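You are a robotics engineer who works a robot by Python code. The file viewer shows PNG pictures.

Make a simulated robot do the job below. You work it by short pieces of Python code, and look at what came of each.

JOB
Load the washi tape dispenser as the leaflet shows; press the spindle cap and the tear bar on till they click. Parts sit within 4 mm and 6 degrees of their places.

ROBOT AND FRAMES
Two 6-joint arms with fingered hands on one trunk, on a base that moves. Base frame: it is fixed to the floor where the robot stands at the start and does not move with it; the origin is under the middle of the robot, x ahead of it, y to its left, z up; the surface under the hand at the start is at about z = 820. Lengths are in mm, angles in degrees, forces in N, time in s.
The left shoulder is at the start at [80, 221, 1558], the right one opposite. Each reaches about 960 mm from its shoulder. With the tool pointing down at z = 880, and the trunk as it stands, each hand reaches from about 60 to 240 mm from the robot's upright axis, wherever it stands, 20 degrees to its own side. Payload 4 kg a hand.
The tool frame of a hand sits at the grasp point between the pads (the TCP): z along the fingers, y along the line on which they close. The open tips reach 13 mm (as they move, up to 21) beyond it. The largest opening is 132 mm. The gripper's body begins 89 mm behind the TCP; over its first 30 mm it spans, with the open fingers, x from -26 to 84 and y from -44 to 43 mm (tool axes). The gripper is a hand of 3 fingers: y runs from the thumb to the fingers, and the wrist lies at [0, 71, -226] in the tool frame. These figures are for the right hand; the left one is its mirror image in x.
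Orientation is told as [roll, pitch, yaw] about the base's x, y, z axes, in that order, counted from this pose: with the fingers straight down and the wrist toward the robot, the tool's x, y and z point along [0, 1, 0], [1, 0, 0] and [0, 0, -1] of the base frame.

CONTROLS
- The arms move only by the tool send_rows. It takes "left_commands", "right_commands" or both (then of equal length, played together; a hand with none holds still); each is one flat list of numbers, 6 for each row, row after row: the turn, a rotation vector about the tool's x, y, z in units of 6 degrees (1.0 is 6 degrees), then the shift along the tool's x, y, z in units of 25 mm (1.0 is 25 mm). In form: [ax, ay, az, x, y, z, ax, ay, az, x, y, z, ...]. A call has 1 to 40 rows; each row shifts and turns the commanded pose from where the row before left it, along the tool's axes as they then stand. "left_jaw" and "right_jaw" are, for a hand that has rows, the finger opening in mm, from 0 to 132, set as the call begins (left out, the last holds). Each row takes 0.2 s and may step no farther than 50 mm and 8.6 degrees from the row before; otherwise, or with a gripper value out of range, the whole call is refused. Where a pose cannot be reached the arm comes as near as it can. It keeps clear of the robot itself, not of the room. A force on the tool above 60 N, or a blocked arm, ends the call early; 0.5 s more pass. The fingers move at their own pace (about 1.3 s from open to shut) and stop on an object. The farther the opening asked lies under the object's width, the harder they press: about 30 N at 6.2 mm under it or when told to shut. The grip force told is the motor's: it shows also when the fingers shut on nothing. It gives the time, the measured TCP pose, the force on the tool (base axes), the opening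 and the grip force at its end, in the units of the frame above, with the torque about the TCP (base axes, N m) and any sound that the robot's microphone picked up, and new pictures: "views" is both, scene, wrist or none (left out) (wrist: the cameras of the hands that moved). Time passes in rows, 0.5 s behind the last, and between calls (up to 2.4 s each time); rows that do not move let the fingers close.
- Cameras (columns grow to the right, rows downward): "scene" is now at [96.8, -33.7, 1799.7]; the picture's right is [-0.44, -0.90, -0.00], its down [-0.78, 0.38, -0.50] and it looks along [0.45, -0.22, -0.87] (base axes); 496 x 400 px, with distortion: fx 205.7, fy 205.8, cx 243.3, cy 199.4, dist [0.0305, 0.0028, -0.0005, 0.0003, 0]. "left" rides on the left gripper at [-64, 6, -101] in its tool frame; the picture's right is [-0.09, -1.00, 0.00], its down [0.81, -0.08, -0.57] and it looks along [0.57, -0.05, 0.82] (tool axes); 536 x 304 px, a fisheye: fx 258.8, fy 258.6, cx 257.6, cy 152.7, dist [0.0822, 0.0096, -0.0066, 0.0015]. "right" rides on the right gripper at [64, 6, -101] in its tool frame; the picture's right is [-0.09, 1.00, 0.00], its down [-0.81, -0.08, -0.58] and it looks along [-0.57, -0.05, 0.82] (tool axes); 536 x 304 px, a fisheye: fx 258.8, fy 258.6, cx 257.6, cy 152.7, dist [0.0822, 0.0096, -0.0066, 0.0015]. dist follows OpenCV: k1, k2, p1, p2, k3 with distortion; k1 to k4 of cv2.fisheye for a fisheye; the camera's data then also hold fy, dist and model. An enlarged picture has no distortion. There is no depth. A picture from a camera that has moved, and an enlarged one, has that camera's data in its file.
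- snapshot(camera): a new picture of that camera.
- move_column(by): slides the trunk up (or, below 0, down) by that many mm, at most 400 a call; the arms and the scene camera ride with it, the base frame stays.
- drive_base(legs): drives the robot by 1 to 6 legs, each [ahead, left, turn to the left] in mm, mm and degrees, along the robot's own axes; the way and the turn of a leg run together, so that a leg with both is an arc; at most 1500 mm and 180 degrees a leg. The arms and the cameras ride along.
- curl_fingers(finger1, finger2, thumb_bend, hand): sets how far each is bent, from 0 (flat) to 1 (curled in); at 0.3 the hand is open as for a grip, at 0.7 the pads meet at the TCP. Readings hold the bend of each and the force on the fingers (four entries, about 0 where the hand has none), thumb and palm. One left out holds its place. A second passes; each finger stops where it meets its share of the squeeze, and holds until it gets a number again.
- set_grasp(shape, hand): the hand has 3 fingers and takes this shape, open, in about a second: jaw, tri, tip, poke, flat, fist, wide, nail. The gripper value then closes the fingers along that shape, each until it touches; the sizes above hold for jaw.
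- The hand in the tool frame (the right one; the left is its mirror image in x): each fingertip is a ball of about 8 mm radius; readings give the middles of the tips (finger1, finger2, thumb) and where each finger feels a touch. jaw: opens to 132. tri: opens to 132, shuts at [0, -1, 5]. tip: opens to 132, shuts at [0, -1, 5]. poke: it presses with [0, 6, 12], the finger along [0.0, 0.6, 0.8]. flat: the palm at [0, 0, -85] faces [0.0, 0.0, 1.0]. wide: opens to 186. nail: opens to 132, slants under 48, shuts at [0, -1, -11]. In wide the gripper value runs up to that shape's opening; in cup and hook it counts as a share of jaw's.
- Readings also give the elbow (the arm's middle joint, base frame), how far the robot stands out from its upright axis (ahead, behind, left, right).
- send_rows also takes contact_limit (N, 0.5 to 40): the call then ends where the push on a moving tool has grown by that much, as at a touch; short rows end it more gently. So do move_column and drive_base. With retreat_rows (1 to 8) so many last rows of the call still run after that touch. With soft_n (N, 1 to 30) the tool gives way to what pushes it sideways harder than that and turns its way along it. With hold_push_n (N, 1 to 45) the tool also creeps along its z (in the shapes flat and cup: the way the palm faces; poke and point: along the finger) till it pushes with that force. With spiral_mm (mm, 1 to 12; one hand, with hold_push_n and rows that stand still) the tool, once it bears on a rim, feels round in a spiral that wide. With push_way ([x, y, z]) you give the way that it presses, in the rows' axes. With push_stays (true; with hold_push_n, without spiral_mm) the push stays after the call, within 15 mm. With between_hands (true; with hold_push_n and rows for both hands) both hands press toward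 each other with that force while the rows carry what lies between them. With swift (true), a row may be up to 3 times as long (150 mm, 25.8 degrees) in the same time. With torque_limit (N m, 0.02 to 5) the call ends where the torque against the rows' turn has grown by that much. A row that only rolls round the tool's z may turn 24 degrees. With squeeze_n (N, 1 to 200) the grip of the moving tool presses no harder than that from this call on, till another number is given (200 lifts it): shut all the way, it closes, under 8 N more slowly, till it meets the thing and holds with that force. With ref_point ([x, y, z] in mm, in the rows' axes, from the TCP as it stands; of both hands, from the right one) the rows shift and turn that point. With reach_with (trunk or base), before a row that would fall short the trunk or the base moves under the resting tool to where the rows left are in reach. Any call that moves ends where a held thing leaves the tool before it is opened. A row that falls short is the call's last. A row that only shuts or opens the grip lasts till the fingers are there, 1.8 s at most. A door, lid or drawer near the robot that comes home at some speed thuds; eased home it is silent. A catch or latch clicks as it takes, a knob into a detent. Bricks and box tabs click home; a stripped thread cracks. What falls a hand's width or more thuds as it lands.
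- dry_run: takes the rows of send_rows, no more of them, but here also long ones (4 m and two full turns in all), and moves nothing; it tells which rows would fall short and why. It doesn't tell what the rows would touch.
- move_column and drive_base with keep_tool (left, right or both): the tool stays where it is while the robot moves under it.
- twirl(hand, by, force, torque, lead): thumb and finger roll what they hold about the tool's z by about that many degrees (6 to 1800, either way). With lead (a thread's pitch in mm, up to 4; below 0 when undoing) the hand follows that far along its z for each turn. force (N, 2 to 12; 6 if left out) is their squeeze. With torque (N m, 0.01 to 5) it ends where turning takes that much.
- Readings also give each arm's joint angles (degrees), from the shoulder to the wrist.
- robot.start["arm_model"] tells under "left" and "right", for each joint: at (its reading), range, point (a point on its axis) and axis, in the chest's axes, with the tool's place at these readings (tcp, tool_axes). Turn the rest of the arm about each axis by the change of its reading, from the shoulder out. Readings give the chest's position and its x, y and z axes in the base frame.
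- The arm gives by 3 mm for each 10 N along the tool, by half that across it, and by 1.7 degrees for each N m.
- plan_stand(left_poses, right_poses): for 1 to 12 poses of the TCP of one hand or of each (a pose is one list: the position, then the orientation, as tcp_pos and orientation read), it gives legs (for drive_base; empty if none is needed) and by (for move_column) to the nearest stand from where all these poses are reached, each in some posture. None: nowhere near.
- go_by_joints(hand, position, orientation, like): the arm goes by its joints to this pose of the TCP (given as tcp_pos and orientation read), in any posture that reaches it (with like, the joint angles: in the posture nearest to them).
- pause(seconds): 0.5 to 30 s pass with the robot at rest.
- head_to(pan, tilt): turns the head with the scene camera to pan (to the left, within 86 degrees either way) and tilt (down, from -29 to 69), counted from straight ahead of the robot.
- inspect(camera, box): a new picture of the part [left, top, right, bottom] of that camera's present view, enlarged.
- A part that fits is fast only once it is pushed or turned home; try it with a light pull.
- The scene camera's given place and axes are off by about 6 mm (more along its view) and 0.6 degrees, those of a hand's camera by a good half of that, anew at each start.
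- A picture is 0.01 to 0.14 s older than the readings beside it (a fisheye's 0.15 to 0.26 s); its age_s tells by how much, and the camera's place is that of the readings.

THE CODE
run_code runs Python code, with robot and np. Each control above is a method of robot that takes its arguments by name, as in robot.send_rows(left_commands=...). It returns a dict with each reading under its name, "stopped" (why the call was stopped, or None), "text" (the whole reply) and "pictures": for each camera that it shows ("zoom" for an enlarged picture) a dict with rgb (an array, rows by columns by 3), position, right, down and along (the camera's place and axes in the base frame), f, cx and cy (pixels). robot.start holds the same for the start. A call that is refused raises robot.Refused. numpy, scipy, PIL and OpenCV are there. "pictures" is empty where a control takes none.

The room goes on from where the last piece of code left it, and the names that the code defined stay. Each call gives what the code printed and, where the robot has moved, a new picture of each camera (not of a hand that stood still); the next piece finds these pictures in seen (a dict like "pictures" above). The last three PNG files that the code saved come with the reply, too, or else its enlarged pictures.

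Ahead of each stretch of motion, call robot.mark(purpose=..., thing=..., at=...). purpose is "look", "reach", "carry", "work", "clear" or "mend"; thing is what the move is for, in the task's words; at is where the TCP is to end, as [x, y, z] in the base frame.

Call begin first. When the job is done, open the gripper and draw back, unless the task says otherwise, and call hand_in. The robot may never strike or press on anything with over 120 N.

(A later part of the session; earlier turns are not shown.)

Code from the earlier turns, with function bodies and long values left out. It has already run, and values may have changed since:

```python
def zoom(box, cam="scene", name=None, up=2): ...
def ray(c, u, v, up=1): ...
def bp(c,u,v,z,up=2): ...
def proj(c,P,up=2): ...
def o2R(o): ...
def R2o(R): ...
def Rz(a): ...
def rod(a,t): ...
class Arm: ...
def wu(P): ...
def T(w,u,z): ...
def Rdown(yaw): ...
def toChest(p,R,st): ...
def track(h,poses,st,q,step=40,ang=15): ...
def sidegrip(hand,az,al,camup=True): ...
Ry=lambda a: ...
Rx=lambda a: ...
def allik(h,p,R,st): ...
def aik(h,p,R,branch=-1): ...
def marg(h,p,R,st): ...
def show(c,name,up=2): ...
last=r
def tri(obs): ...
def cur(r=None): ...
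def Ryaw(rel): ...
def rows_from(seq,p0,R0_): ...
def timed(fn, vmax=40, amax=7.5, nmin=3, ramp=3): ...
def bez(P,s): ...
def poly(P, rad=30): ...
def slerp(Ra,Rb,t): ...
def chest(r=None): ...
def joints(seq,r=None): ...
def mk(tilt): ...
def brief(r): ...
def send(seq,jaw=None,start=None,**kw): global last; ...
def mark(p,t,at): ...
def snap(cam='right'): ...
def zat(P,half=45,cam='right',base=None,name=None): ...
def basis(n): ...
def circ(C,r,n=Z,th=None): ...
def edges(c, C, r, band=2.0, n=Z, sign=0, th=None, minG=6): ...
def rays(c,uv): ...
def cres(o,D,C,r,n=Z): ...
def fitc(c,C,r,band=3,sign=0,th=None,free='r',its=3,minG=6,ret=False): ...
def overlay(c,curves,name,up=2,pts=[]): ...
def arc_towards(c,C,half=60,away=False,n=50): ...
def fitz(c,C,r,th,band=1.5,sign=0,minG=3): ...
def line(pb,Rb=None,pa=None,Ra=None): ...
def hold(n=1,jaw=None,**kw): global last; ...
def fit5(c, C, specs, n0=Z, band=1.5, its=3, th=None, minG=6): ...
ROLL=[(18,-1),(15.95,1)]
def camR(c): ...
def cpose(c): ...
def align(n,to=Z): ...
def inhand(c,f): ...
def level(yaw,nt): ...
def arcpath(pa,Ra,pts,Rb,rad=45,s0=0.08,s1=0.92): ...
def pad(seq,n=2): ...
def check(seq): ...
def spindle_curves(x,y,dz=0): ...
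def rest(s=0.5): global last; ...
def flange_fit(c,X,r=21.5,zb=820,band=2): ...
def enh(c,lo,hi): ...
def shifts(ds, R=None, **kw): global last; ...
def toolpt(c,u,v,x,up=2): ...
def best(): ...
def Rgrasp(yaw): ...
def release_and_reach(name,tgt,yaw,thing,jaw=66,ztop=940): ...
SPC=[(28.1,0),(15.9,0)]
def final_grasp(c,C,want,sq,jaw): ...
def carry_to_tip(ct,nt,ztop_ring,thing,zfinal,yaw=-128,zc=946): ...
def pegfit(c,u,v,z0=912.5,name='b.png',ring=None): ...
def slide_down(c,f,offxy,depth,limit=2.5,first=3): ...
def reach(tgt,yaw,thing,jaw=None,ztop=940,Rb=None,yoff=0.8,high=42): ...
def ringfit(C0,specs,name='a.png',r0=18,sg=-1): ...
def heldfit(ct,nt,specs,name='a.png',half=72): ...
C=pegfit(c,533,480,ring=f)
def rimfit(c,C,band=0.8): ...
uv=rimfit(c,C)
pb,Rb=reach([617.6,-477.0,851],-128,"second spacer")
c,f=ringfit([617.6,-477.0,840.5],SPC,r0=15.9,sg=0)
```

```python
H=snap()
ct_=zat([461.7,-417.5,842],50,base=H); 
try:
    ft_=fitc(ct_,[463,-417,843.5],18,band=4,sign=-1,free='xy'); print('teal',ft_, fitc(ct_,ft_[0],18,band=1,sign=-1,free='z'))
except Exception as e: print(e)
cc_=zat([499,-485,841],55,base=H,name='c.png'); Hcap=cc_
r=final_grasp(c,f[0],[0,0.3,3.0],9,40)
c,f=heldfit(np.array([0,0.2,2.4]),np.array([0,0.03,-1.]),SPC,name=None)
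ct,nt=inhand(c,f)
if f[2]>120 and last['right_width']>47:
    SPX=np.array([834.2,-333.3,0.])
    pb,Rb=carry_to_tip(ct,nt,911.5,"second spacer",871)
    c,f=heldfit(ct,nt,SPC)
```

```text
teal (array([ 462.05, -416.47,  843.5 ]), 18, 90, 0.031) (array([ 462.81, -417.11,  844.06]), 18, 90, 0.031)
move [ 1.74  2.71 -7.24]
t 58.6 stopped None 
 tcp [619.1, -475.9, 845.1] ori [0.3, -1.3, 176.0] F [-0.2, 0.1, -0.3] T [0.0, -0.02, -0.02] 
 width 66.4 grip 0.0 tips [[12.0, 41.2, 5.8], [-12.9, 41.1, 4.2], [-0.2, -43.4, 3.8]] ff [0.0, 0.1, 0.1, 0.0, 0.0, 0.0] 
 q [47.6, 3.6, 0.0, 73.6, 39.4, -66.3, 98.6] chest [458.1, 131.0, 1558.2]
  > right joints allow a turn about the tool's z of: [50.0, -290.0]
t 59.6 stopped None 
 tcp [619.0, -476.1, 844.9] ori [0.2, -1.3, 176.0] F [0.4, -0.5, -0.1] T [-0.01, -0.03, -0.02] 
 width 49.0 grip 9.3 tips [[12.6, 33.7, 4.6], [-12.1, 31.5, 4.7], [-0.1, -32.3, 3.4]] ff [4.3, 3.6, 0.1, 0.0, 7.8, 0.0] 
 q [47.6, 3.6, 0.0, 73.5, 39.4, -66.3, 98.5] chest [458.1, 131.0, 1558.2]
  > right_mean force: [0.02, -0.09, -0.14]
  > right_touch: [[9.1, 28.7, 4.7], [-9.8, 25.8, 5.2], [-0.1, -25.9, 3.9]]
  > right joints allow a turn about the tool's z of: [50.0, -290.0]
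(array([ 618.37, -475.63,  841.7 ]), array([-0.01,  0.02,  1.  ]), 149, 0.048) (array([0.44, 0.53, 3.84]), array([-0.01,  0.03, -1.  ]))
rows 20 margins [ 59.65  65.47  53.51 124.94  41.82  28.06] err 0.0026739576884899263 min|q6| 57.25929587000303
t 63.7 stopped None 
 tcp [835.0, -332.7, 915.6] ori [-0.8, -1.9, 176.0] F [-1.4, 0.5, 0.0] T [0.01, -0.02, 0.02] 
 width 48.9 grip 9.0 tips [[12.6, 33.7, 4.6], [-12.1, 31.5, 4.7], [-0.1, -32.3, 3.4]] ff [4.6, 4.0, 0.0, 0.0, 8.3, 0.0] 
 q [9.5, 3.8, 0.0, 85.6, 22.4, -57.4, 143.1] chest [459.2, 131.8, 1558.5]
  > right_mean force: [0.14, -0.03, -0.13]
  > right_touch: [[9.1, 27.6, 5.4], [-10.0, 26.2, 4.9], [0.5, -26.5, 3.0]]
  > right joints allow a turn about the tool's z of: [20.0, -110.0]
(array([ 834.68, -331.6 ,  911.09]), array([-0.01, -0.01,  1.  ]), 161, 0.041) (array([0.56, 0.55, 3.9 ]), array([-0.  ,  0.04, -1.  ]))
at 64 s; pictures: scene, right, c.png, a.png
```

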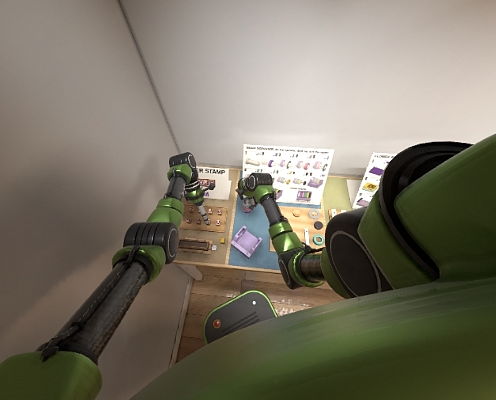

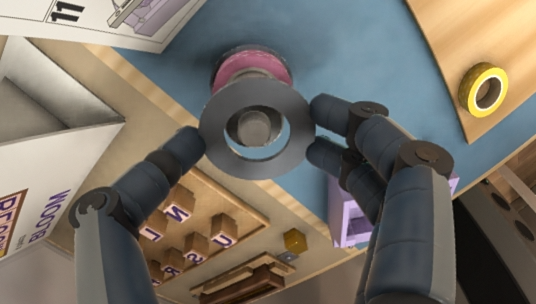

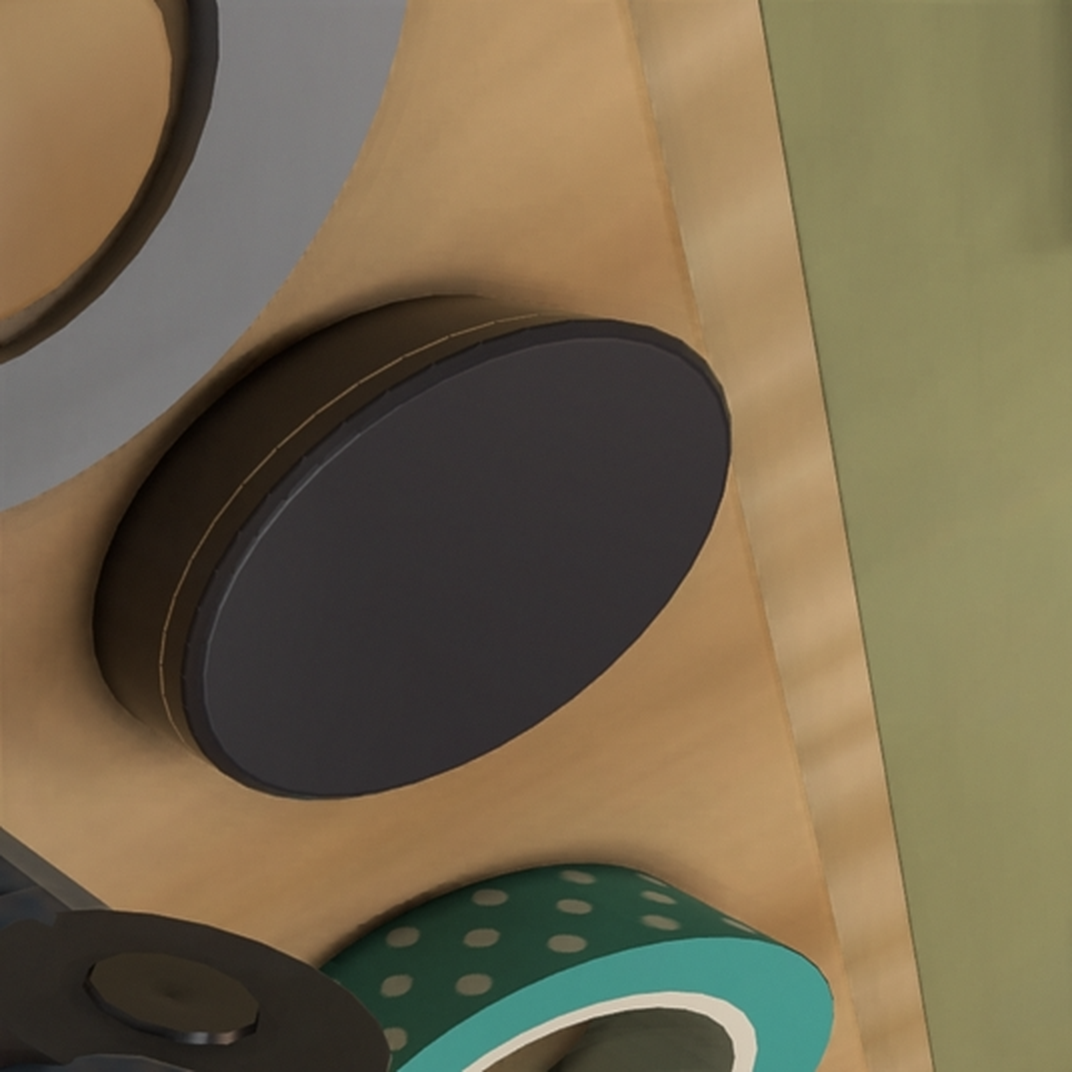

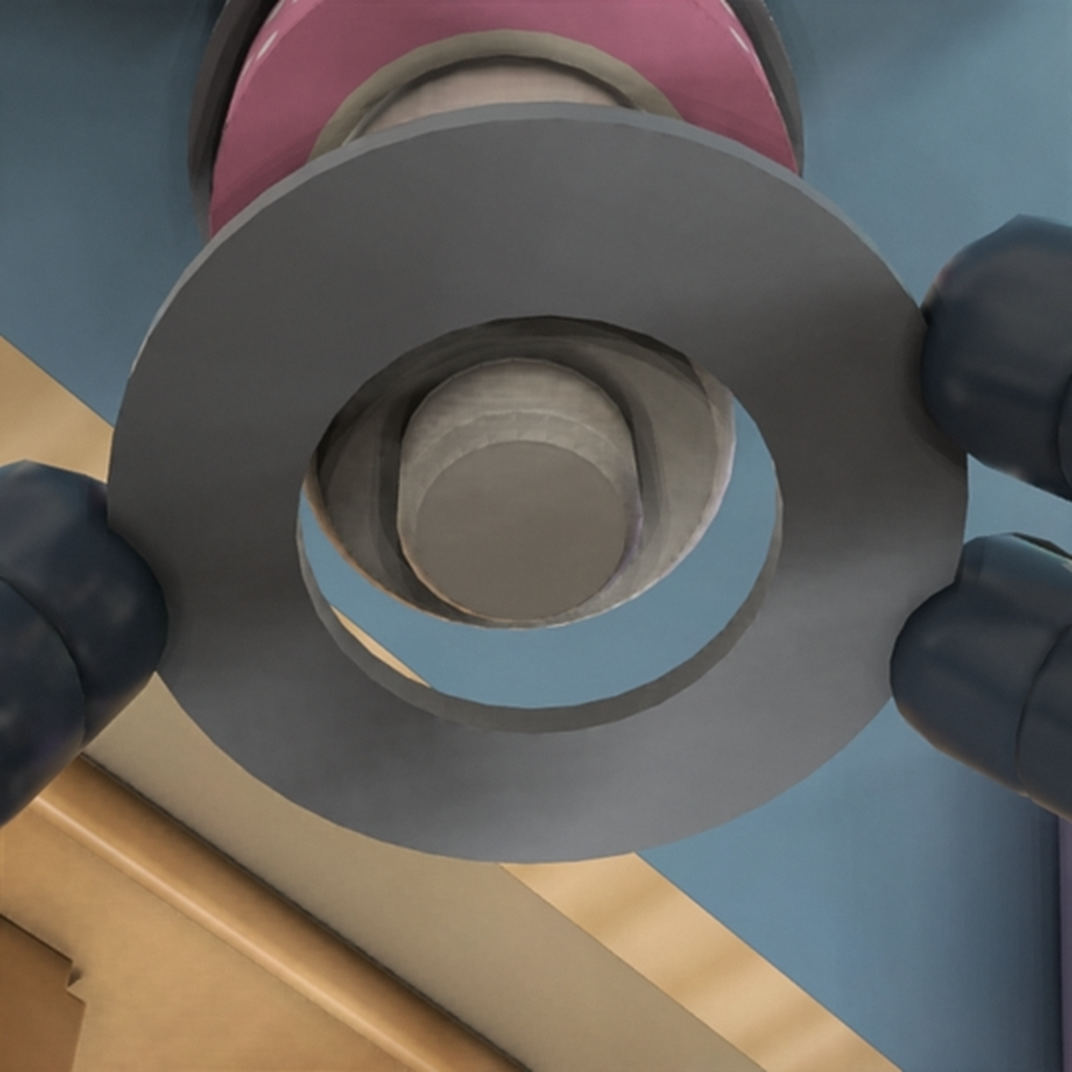

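```python
C=pegfit(c,521,532,ring=f); print('offset',C-f[0],np.degrees(f[1][:2]))
cl=zat([835,-333,866],50)
g=fitc(cl,[C[0],C[1],866],18,band=1.0,sign=-1,th=arc_towards(cl,C,55,n=70),free='z',minG=2); print('roll below',g)
print(fitz(cl,[C[0],C[1],866],18,arc_towards(cl,C,50),band=1.0,sign=-1))
```

```text
peg [ 835.71 -333.62  913.32] 89 0.079
offset [ 1.04 -2.02  2.23] [-0.41 -0.67]
roll below (array([ 835.85, -333.24,  865.96]), 18, 69, 0.028)
(np.float64(867.3258863731479), 50, np.float64(0.04836508420057671))
at 64 s; pictures: b.png
```

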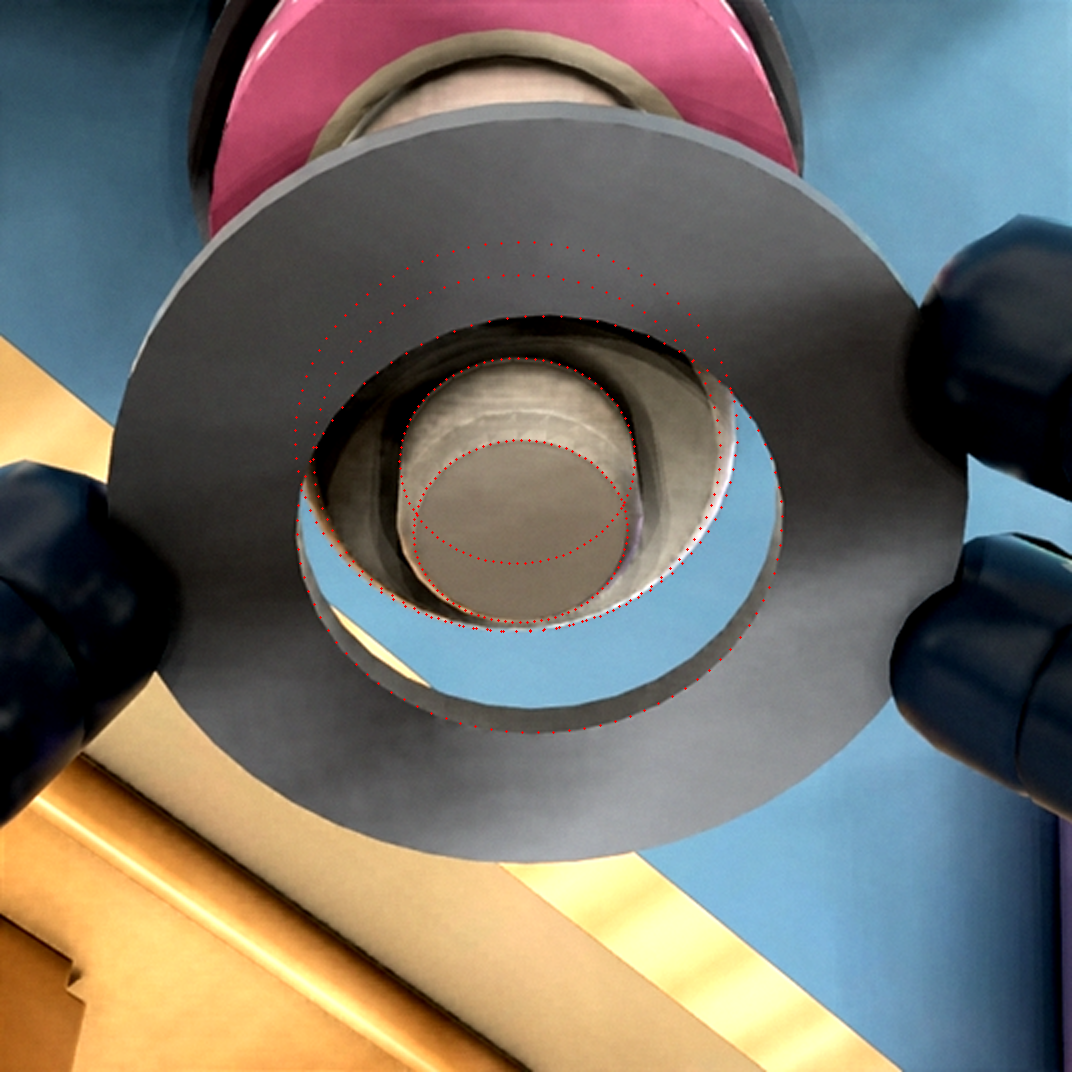

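```python
r=slide_down(c,f,(1.05,-1.6),41.5)
H=snap(); cz=zat([835,-333,870],85,base=H,name='a.png')
```

```text
t 66.6 stopped None 
 tcp [835.9, -334.8, 874.1] ori [-0.2, -2.0, 176.0] F [0.2, -0.6, -0.3] T [0.0, -0.04, 0.02] 
 width 48.9 grip 8.3 tips [[12.6, 33.7, 4.6], [-12.1, 31.5, 4.7], [-0.1, -32.3, 3.4]] ff [4.6, 4.1, 0.0, 0.1, 8.4, 0.1] 
 q [9.3, 5.2, 0.0, 76.9, 23.9, -50.5, 139.7] chest [459.2, 131.9, 1558.5]
  > right_touch: [[9.0, 27.5, 4.5], [-9.9, 26.3, 4.8], [-0.4, -26.2, 4.1]]
  > right joints allow a turn about the tool's z of: [20.0, -330.0]
at 67 s; pictures: scene, right, a.png
```

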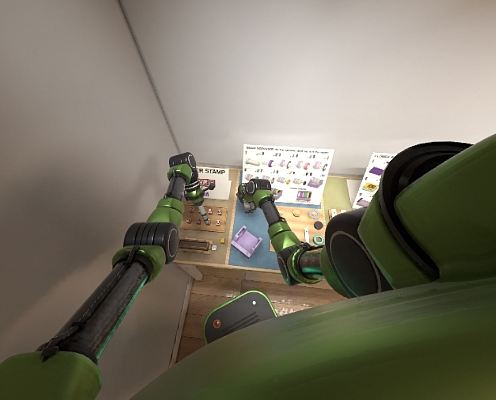

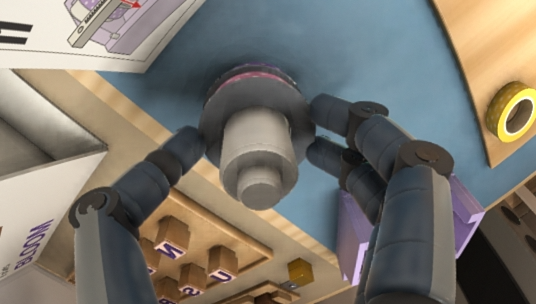

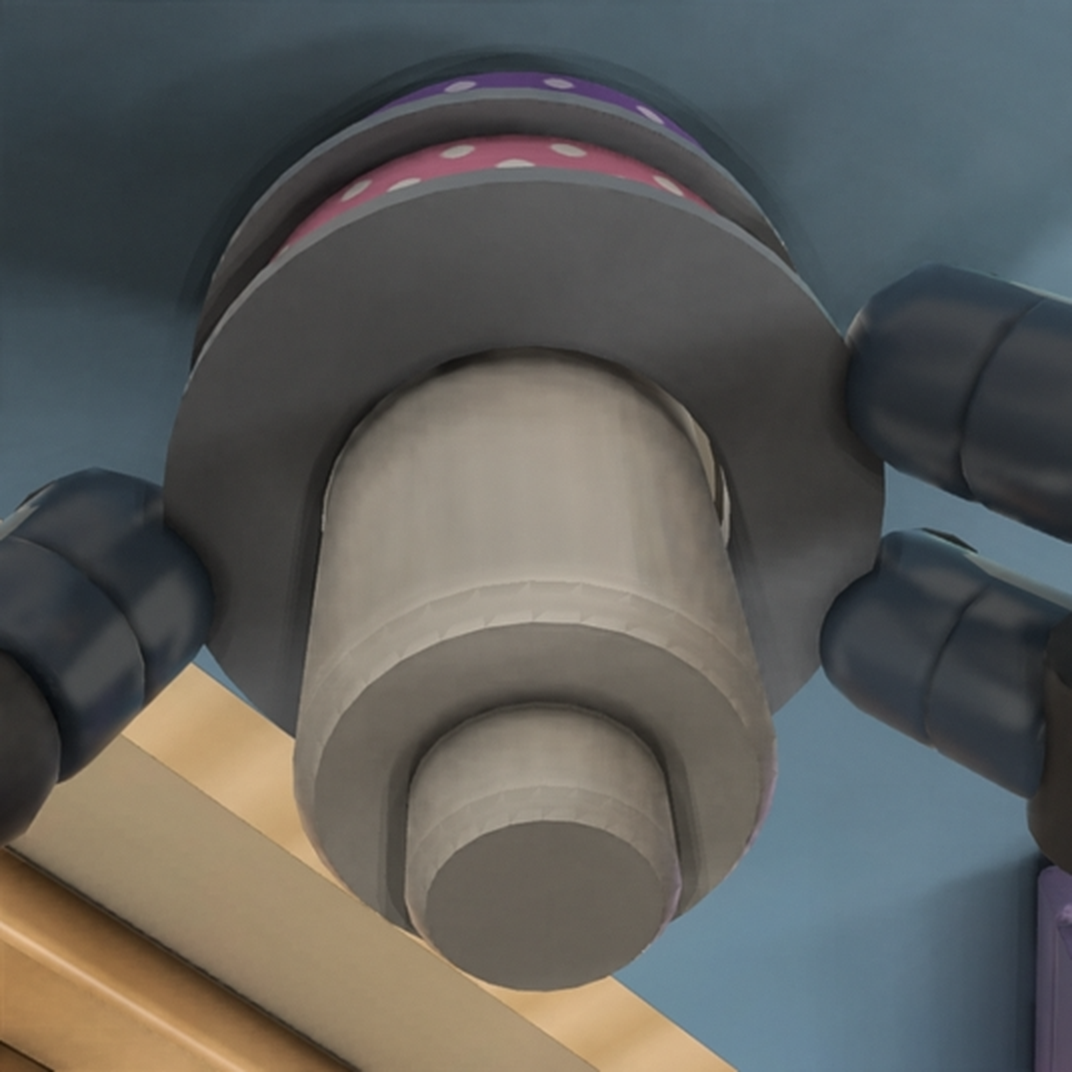

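```python
mark("clear","second spacer",[835.9,-334.8,940])
hold(1,jaw=66)
pb,Rb=reach([462.3,-416.7,852],-143,"teal washi roll")
c,f=ringfit([462.3,-416.7,843],ROLL); print(pb,cpose(c)[0])
Hteal=snap()
```

```text
t 67.7 stopped None 
 tcp [835.8, -334.8, 874.0] ori [-0.2, -2.0, 176.0] F [0.3, 0.1, 0.7] T [-0.02, -0.01, 0.02] 
 width 65.0 grip 0.1 tips [[13.0, 40.7, 6.4], [-12.3, 41.2, 4.8], [0.5, -42.8, 3.6]] ff [0.1, 0.0, 0.1, 0.0, 0.1, 0.1] 
 q [9.3, 5.2, 0.0, 76.9, 23.9, -50.4, 139.7] chest [459.2, 131.9, 1558.5]
  > right_mean force: [0.06, 0.19, -0.17]
  > right joints allow a turn about the tool's z of: [20.0, -330.0]
rows 21 margins [ 35.09  52.03  44.3  124.24  37.14  28.82] err 0.005667459186550895 min|q6| 51.590324932041355
t 72.0 stopped None 
 tcp [462.1, -418.1, 851.4] ori [0.1, -1.1, 161.5] F [0.5, 0.3, 0.5] T [-0.02, -0.02, 0.0] 
 width 65.3 grip 0.0 tips [[13.0, 40.7, 6.4], [-12.3, 41.2, 4.8], [0.5, -42.8, 3.6]] ff [0.0, 0.0, 0.0, 0.0, 0.0, 0.0] 
 q [72.2, -10.6, 0.0, 89.4, 39.9, -74.0, 91.7] chest [456.2, 132.4, 1558.9]
  > right_mean force: [0.0, -0.07, -0.25]
  > right joints allow a turn about the tool's z of: [60.0, -80.0]
(array([ 461.55, -418.3 ,  842.43]), array([-0., -0.,  1.]), 180, 0.026)
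[ 463.06 -416.96  851.98] [ 462.7  -417.77  851.35]
at 72 s; pictures: scene, right, a.png
```

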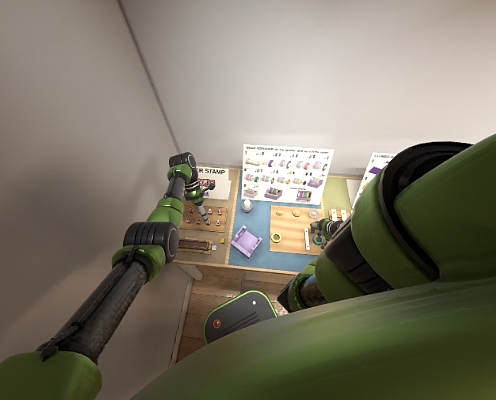

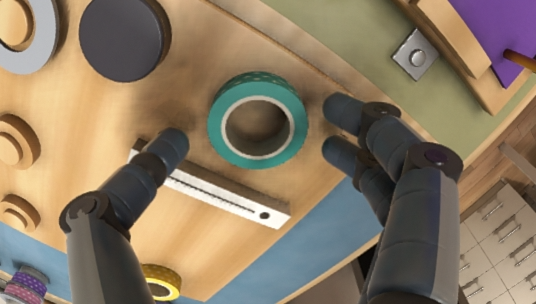

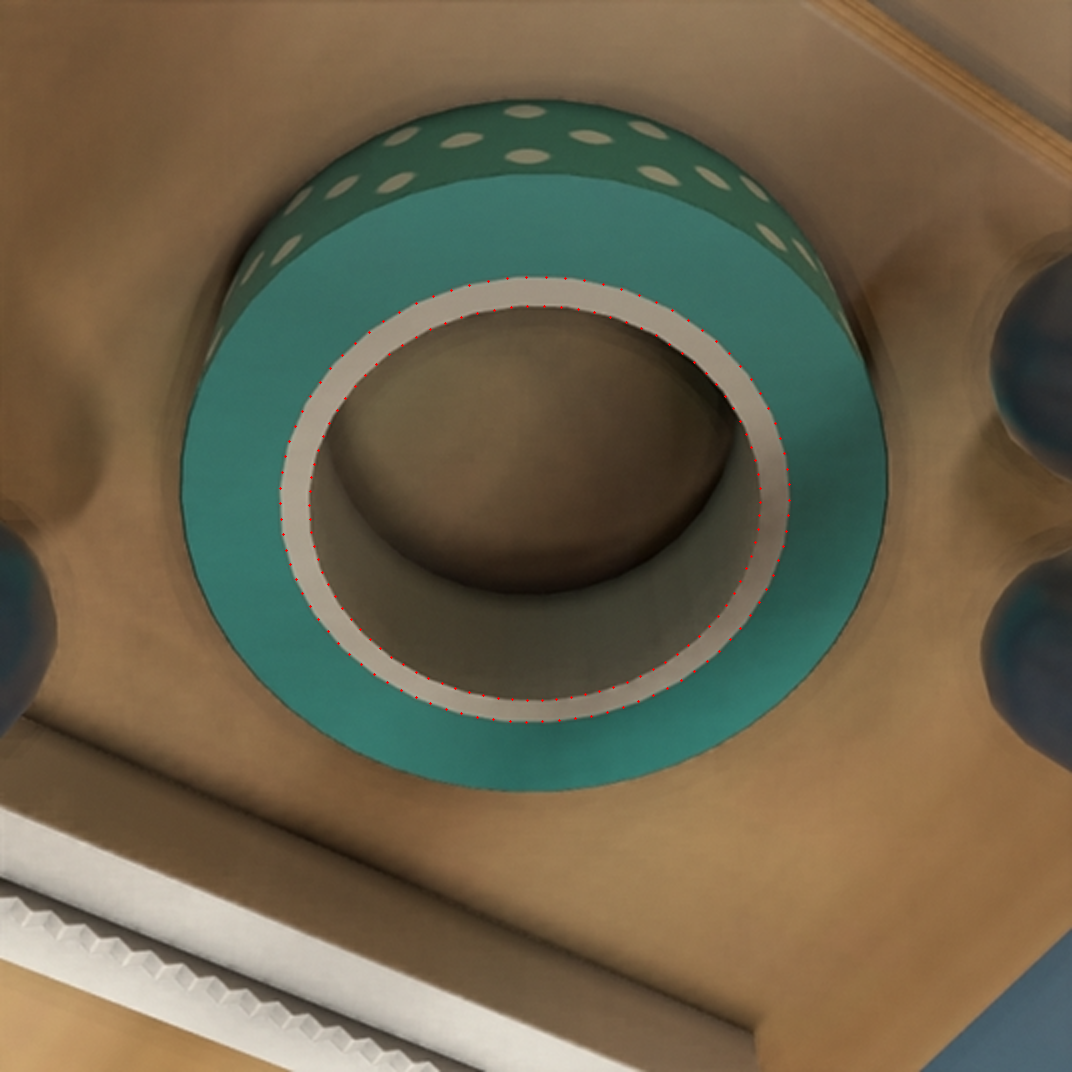

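```python
Hbar=zat([505,-387,838],100,base=Hteal,name='b.png'); Hcap2=zat([499,-485,841],70,base=Hteal,name='c.png')
r=final_grasp(c,f[0],[0,0.8,-0.3],12,38)
c,f=heldfit(np.array([0,0.8,-0.3]),np.array([0,0.03,-1.]),ROLL,name=None)
ct,nt=inhand(c,f)
if f[2]>140 and last['right_width']>40:
    SPX=np.array([834.8,-333.3,0.])
    pb,Rb=carry_to_tip(ct,nt,922.5,"teal washi roll",884)
    c,f=heldfit(ct,nt,ROLL)
```

```text
move [-0.4  -0.78 -9.23]
t 73.0 stopped None 
 tcp [462.4, -417.8, 843.2] ori [0.1, -1.1, 161.4] F [-0.3, 0.5, 0.6] T [-0.01, -0.01, 0.01] 
 width 65.3 grip 0.0 tips [[13.0, 40.7, 6.4], [-12.3, 41.2, 4.8], [0.5, -42.8, 3.6]] ff [0.1, 0.1, 0.1, 0.1, 0.6, 0.0] 
 q [72.2, -10.0, 0.0, 87.4, 40.2, -72.9, 90.6] chest [456.2, 132.3, 1558.9]
  > right_touch: [-, -, [-0.5, -45.7, 13.6]]
  > right joints allow a turn about the tool's z of: [60.0, -90.0]
t 74.1 stopped None 
 tcp [462.4, -417.9, 843.2] ori [0.1, -1.1, 161.4] F [1.3, -0.4, 0.0] T [-0.01, -0.04, 0.0] 
 width 43.9 grip 11.7 tips [[11.7, 30.0, 5.7], [-12.4, 28.9, 4.2], [-0.1, -30.0, 4.1]] ff [5.6, 4.5, 0.0, 0.0, 10.8, 0.0] 
 q [72.2, -10.0, 0.0, 87.3, 40.2, -72.9, 90.6] chest [456.3, 132.4, 1558.9]
  > right_mean force: [0.12, -0.04, 0.96]
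  > right_touch: [[10.4, 25.2, 5.4], [-8.9, 25.1, 5.2], [1.0, -23.9, 4.5]]
  > right joints allow a turn about the tool's z of: [60.0, -90.0]
(array([ 461.39, -418.39,  843.1 ]), array([-0.  , -0.01,  1.  ]), 180, 0.027) (array([ 0.1 ,  0.52, -0.33]), array([ 0.01,  0.02, -1.  ]))
rows 24 margins [ 35.37  52.15  43.89 124.1   35.69  27.89] err 0.003762870267830706 min|q6| 56.662705035763764
t 79.0 stopped None 
 tcp [835.7, -333.6, 922.3] ori [0.7, -1.1, 175.8] F [0.1, 0.9, -0.6] T [0.0, -0.01, -0.01] 
 width 43.8 grip 12.2 tips [[11.7, 30.0, 5.7], [-12.4, 28.9, 4.2], [-0.1, -30.0, 4.1]] ff [6.5, 4.6, 0.0, 0.1, 11.0, 0.0] 
 q [9.3, 3.1, 0.0, 87.3, 21.5, -57.0, 143.4] chest [458.3, 132.1, 1556.7]
  > right_mean force: [0.05, -0.05, -0.18]
  > right_touch: [[11.1, 23.7, 4.8], [-7.8, 24.1, 5.1], [1.6, -23.6, 3.5]]
  > right joints allow a turn about the tool's z of: [20.0, -110.0]
(array([ 834.18, -335.45,  923.29]), array([0.  , 0.01, 1.  ]), 176, 0.033) (array([ 0.5 ,  0.5 , -0.48]), array([ 0.  ,  0.02, -1.  ]))
at 79 s; pictures: scene, right, b.png, c.png, a.png
```

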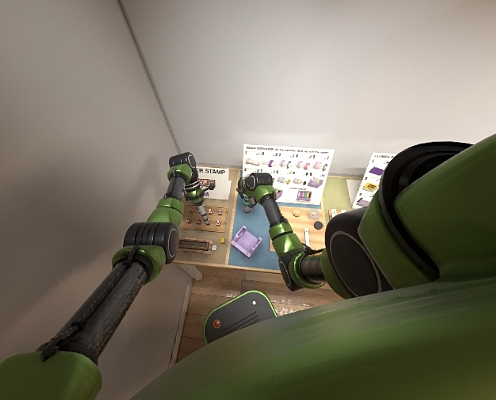

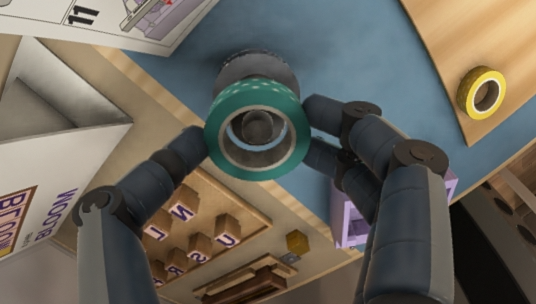

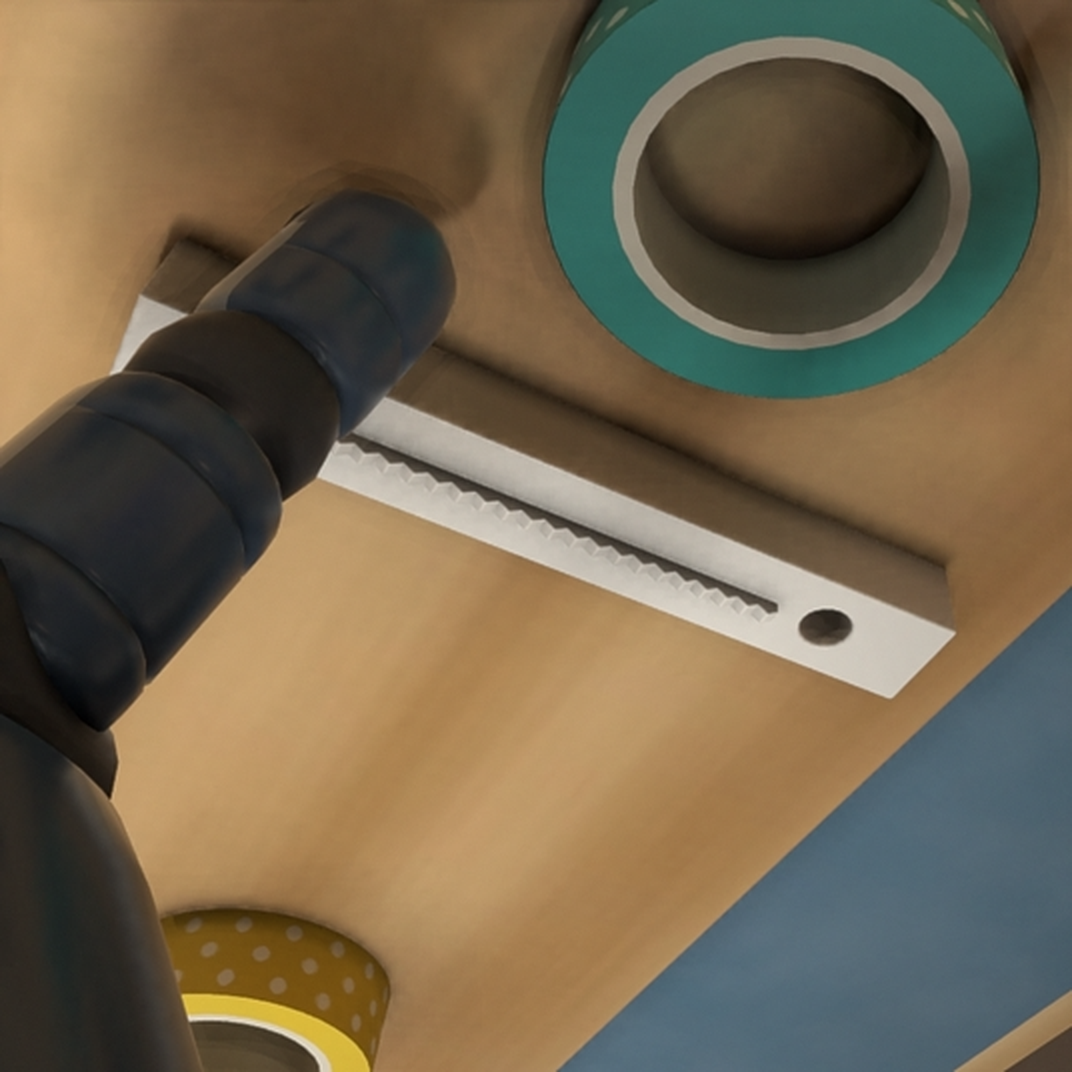

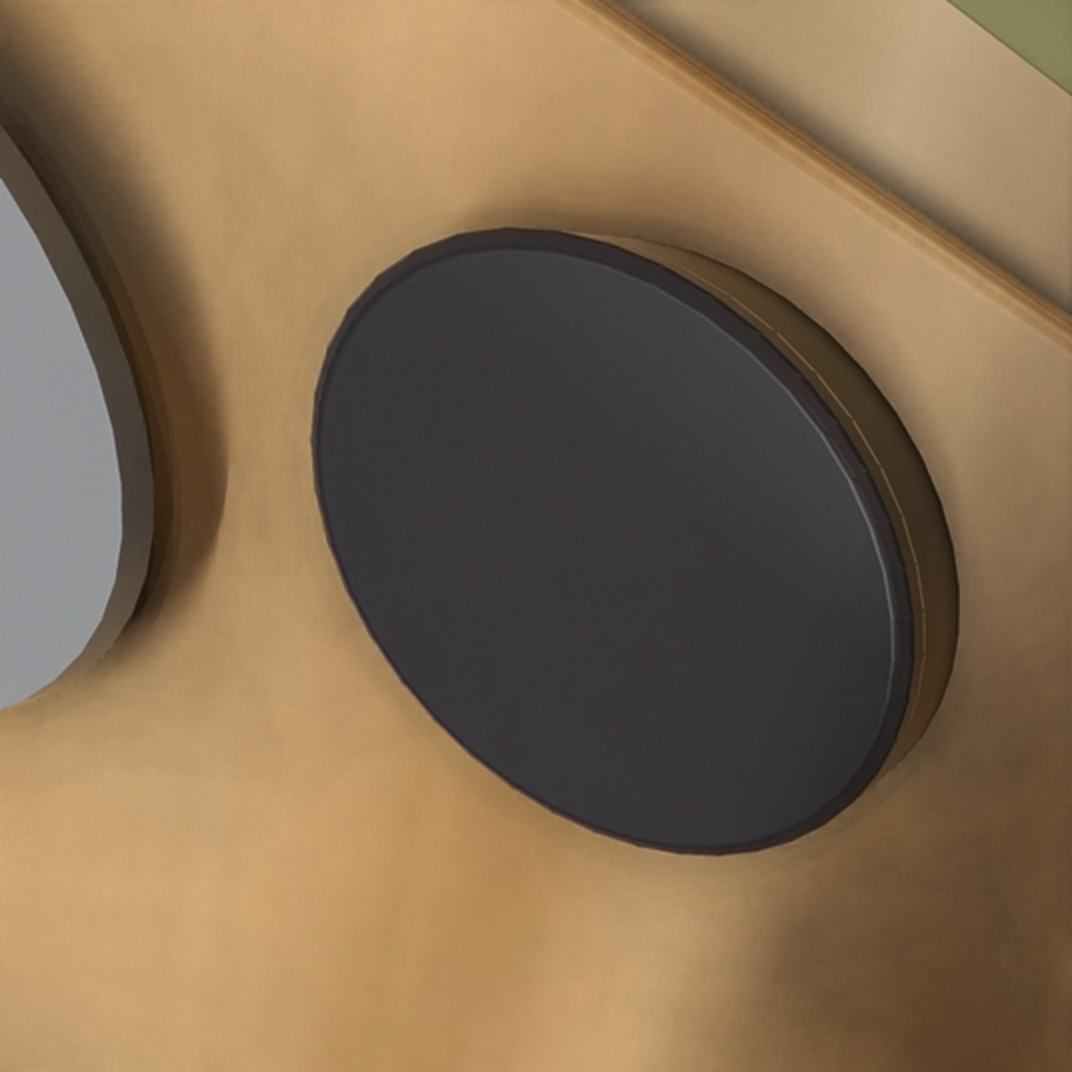

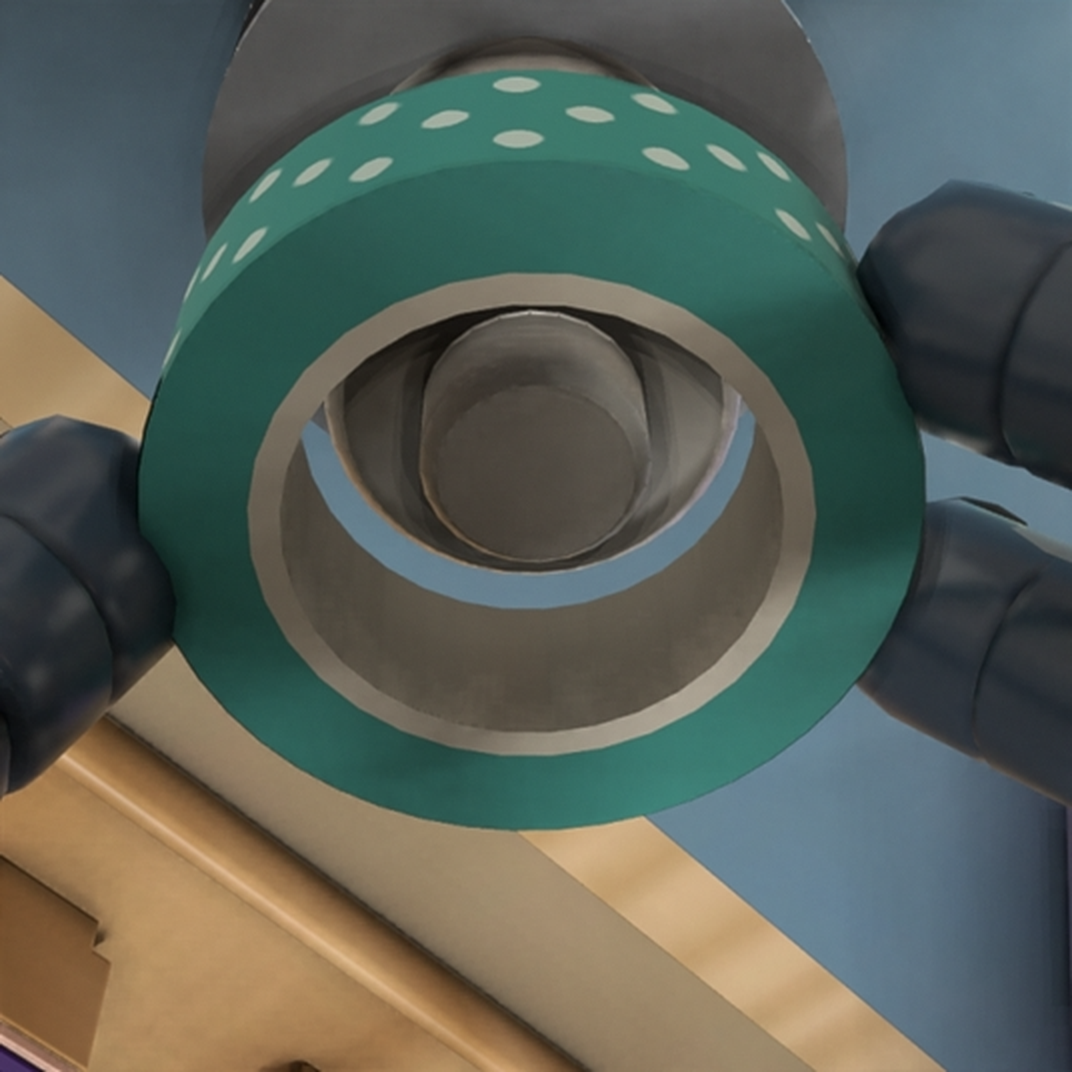

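```python
C=pegfit(c,537,474,ring=f); off=C-f[0]; print('offset',off,np.degrees(f[1][:2]))
if np.abs(off[:2]).max()<2.5:
    depth=(f[0][2]-15)-(C[2]-0.6-44)+1.0; print(depth)
    r=slide_down(c,f,(off[0],off[1]+0.4),depth)
```

```text
peg [ 833.85 -334.92  915.17] 90 0.069
offset [-0.33  0.53 -8.12] [0.15 0.43]
38.718264147205446
t 82.3 stopped None 
 tcp [834.9, -334.8, 882.9] ori [0.2, -0.8, 175.9] F [-0.7, -0.5, 1.5] T [0.02, 0.02, 0.05] 
 width 38.7 grip 5.2 tips [[12.4, 28.1, 5.2], [-11.7, 24.9, 4.9], [0.0, -26.2, 3.1]] ff [5.0, 1.8, 0.0, 0.0, 6.0, 0.1] 
 q [9.6, 4.2, 0.0, 79.5, 24.1, -50.8, 139.8] chest [458.2, 132.3, 1556.7]
  > right_touch: [[11.9, 24.5, 6.0], [-9.0, 22.3, 5.8], [1.7, -23.1, 3.1]]
  > right joints allow a turn about the tool's z of: [20.0, -330.0]
at 82 s; pictures: scene, right, b.png
```

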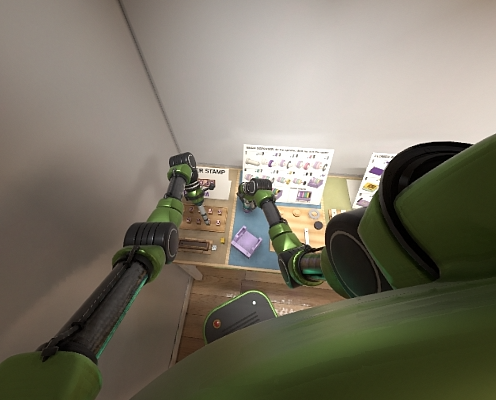

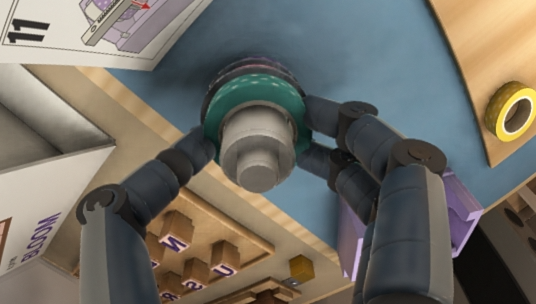

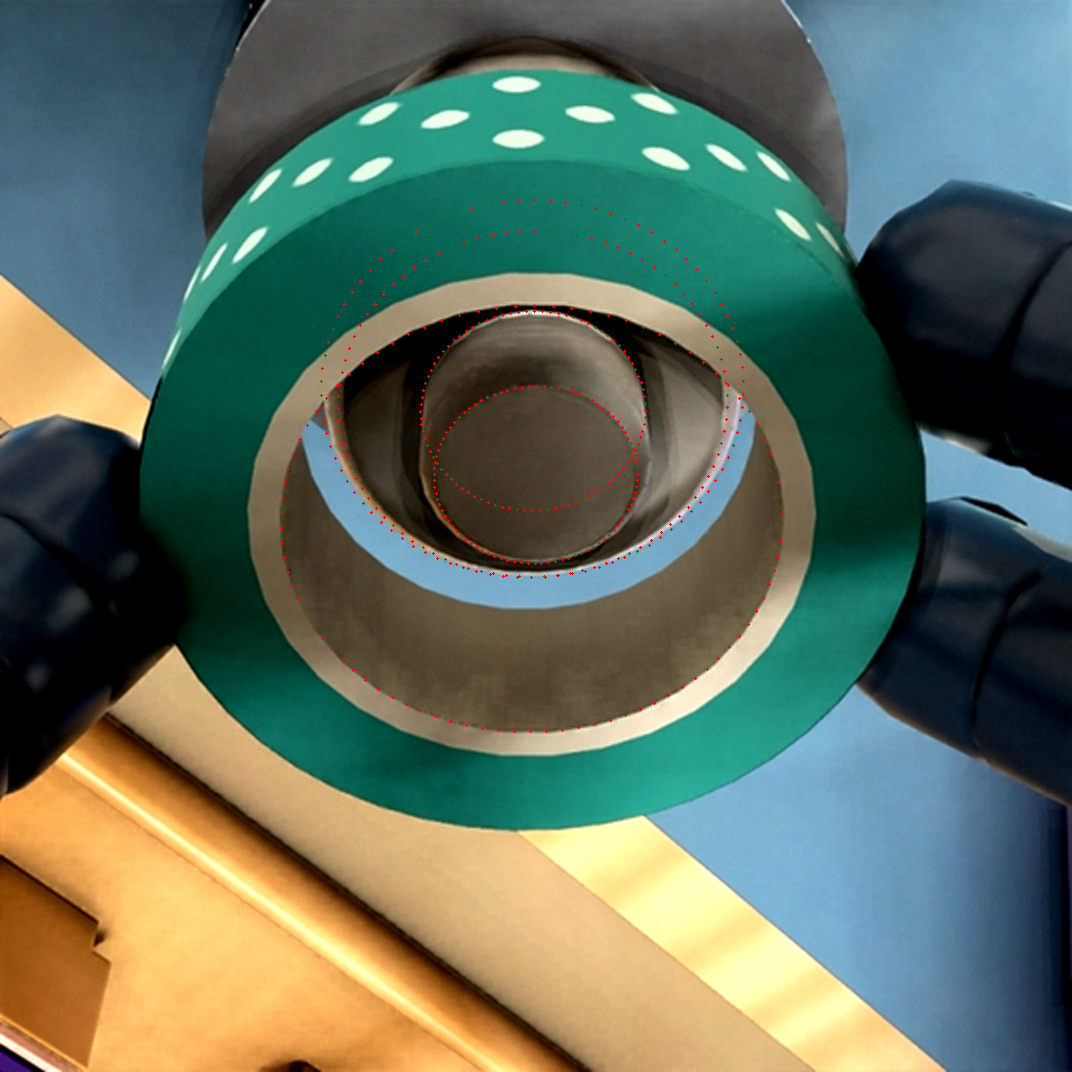

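```python
H=snap(); cz=zat([835,-334,880],85,base=H,name='a.png'); print(cpose(H)[0])
zs=zoom([226,190,268,224],name='b.png')
p,R=cpose(H)
g=fit5(cz,p+R@[0.5,0.5,-1],[(18,-1)],band=1.0,th=arc_towards(cz,C,110,n=70),minG=2); print(g,inhand(cz,g))
print(last['text'])
```

```text
[ 835.81 -333.61  884.45]
(array([ 834.79, -335.69,  886.27]), array([0.05, 0.27, 0.96]), 39, 0.116) (array([ 2.15,  0.89, -1.8 ]), array([-0.27, -0.01, -0.96]))
time: 82.3
left_tcp_pos: [949.3, -145.5, 986.3]
left_orientation: [0.1, 0.2, -24.9]
left_force: [0.1, -0.6, -0.4]
left_torque: [0.0, 0.01, 0.01]
left_width: 131.9
left_gripper_force: 0.1
left_shape: jaw
left_bend: [0.3, 0.3, 0.3]
left_finger forces: [0.1, 0.0, 0.1, 0.0, 0.1, 0.0]
left_fingertips: [[-11.5, 73.7, 4.9], [12.7, 74.1, 5.4], [0.1, -75.0, 3.5]]
left_joint angles: [-25.6, 43.2, 0.0, 36.5, 17.9, -115.7, 28.2]
left_elbow: [804.0, 82.0, 1310.6]
right_tcp_pos: [834.9, -334.8, 882.9]
right_orientation: [0.2, -0.8, 175.9]
right_force: [-0.7, -0.5, 1.5]
right_torque: [0.02, 0.02, 0.05]
right_width: 38.7
right_gripper_force: 5.2
right_shape: jaw
right_bend: [0.58, 0.6, 0.58]
right_finger forces: [5.0, 1.8, 0.0, 0.0, 6.0, 0.1]
right_fingertips: [[12.4, 28.1, 5.2], [-11.7, 24.9, 4.9], [0.0, -26.2, 3.1]]
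right_touch: [[11.9, 24.5, 6.0], [-9.0, 22.3, 5.8], [1.7, -23.1, 3.1]]
right_joint angles: [9.6, 4.2, 0.0, 79.5, 24.1, -50.8, 139.8]
right_elbow: [487.7, -130.0, 1186.9]
right joints allow a turn about the tool's z of: [20.0, -330.0]
trunk travel left (down, up): [-811.0, 29.0]
robot x, y, heading: [453.7, 134.3, -24.9]
stands out: [702.0, 290.0, 315.0, 353.0]
chest position: [458.2, 132.3, 1556.7]
chest axes: [[0.9068, -0.4215, -0.0026], [0.4215, 0.9068, 0.0008], [0.002, -0.0018, 1.0]]
head pan, tilt: [-26.1, 59.9]
at 82 s; pictures: a.png, b.png
```

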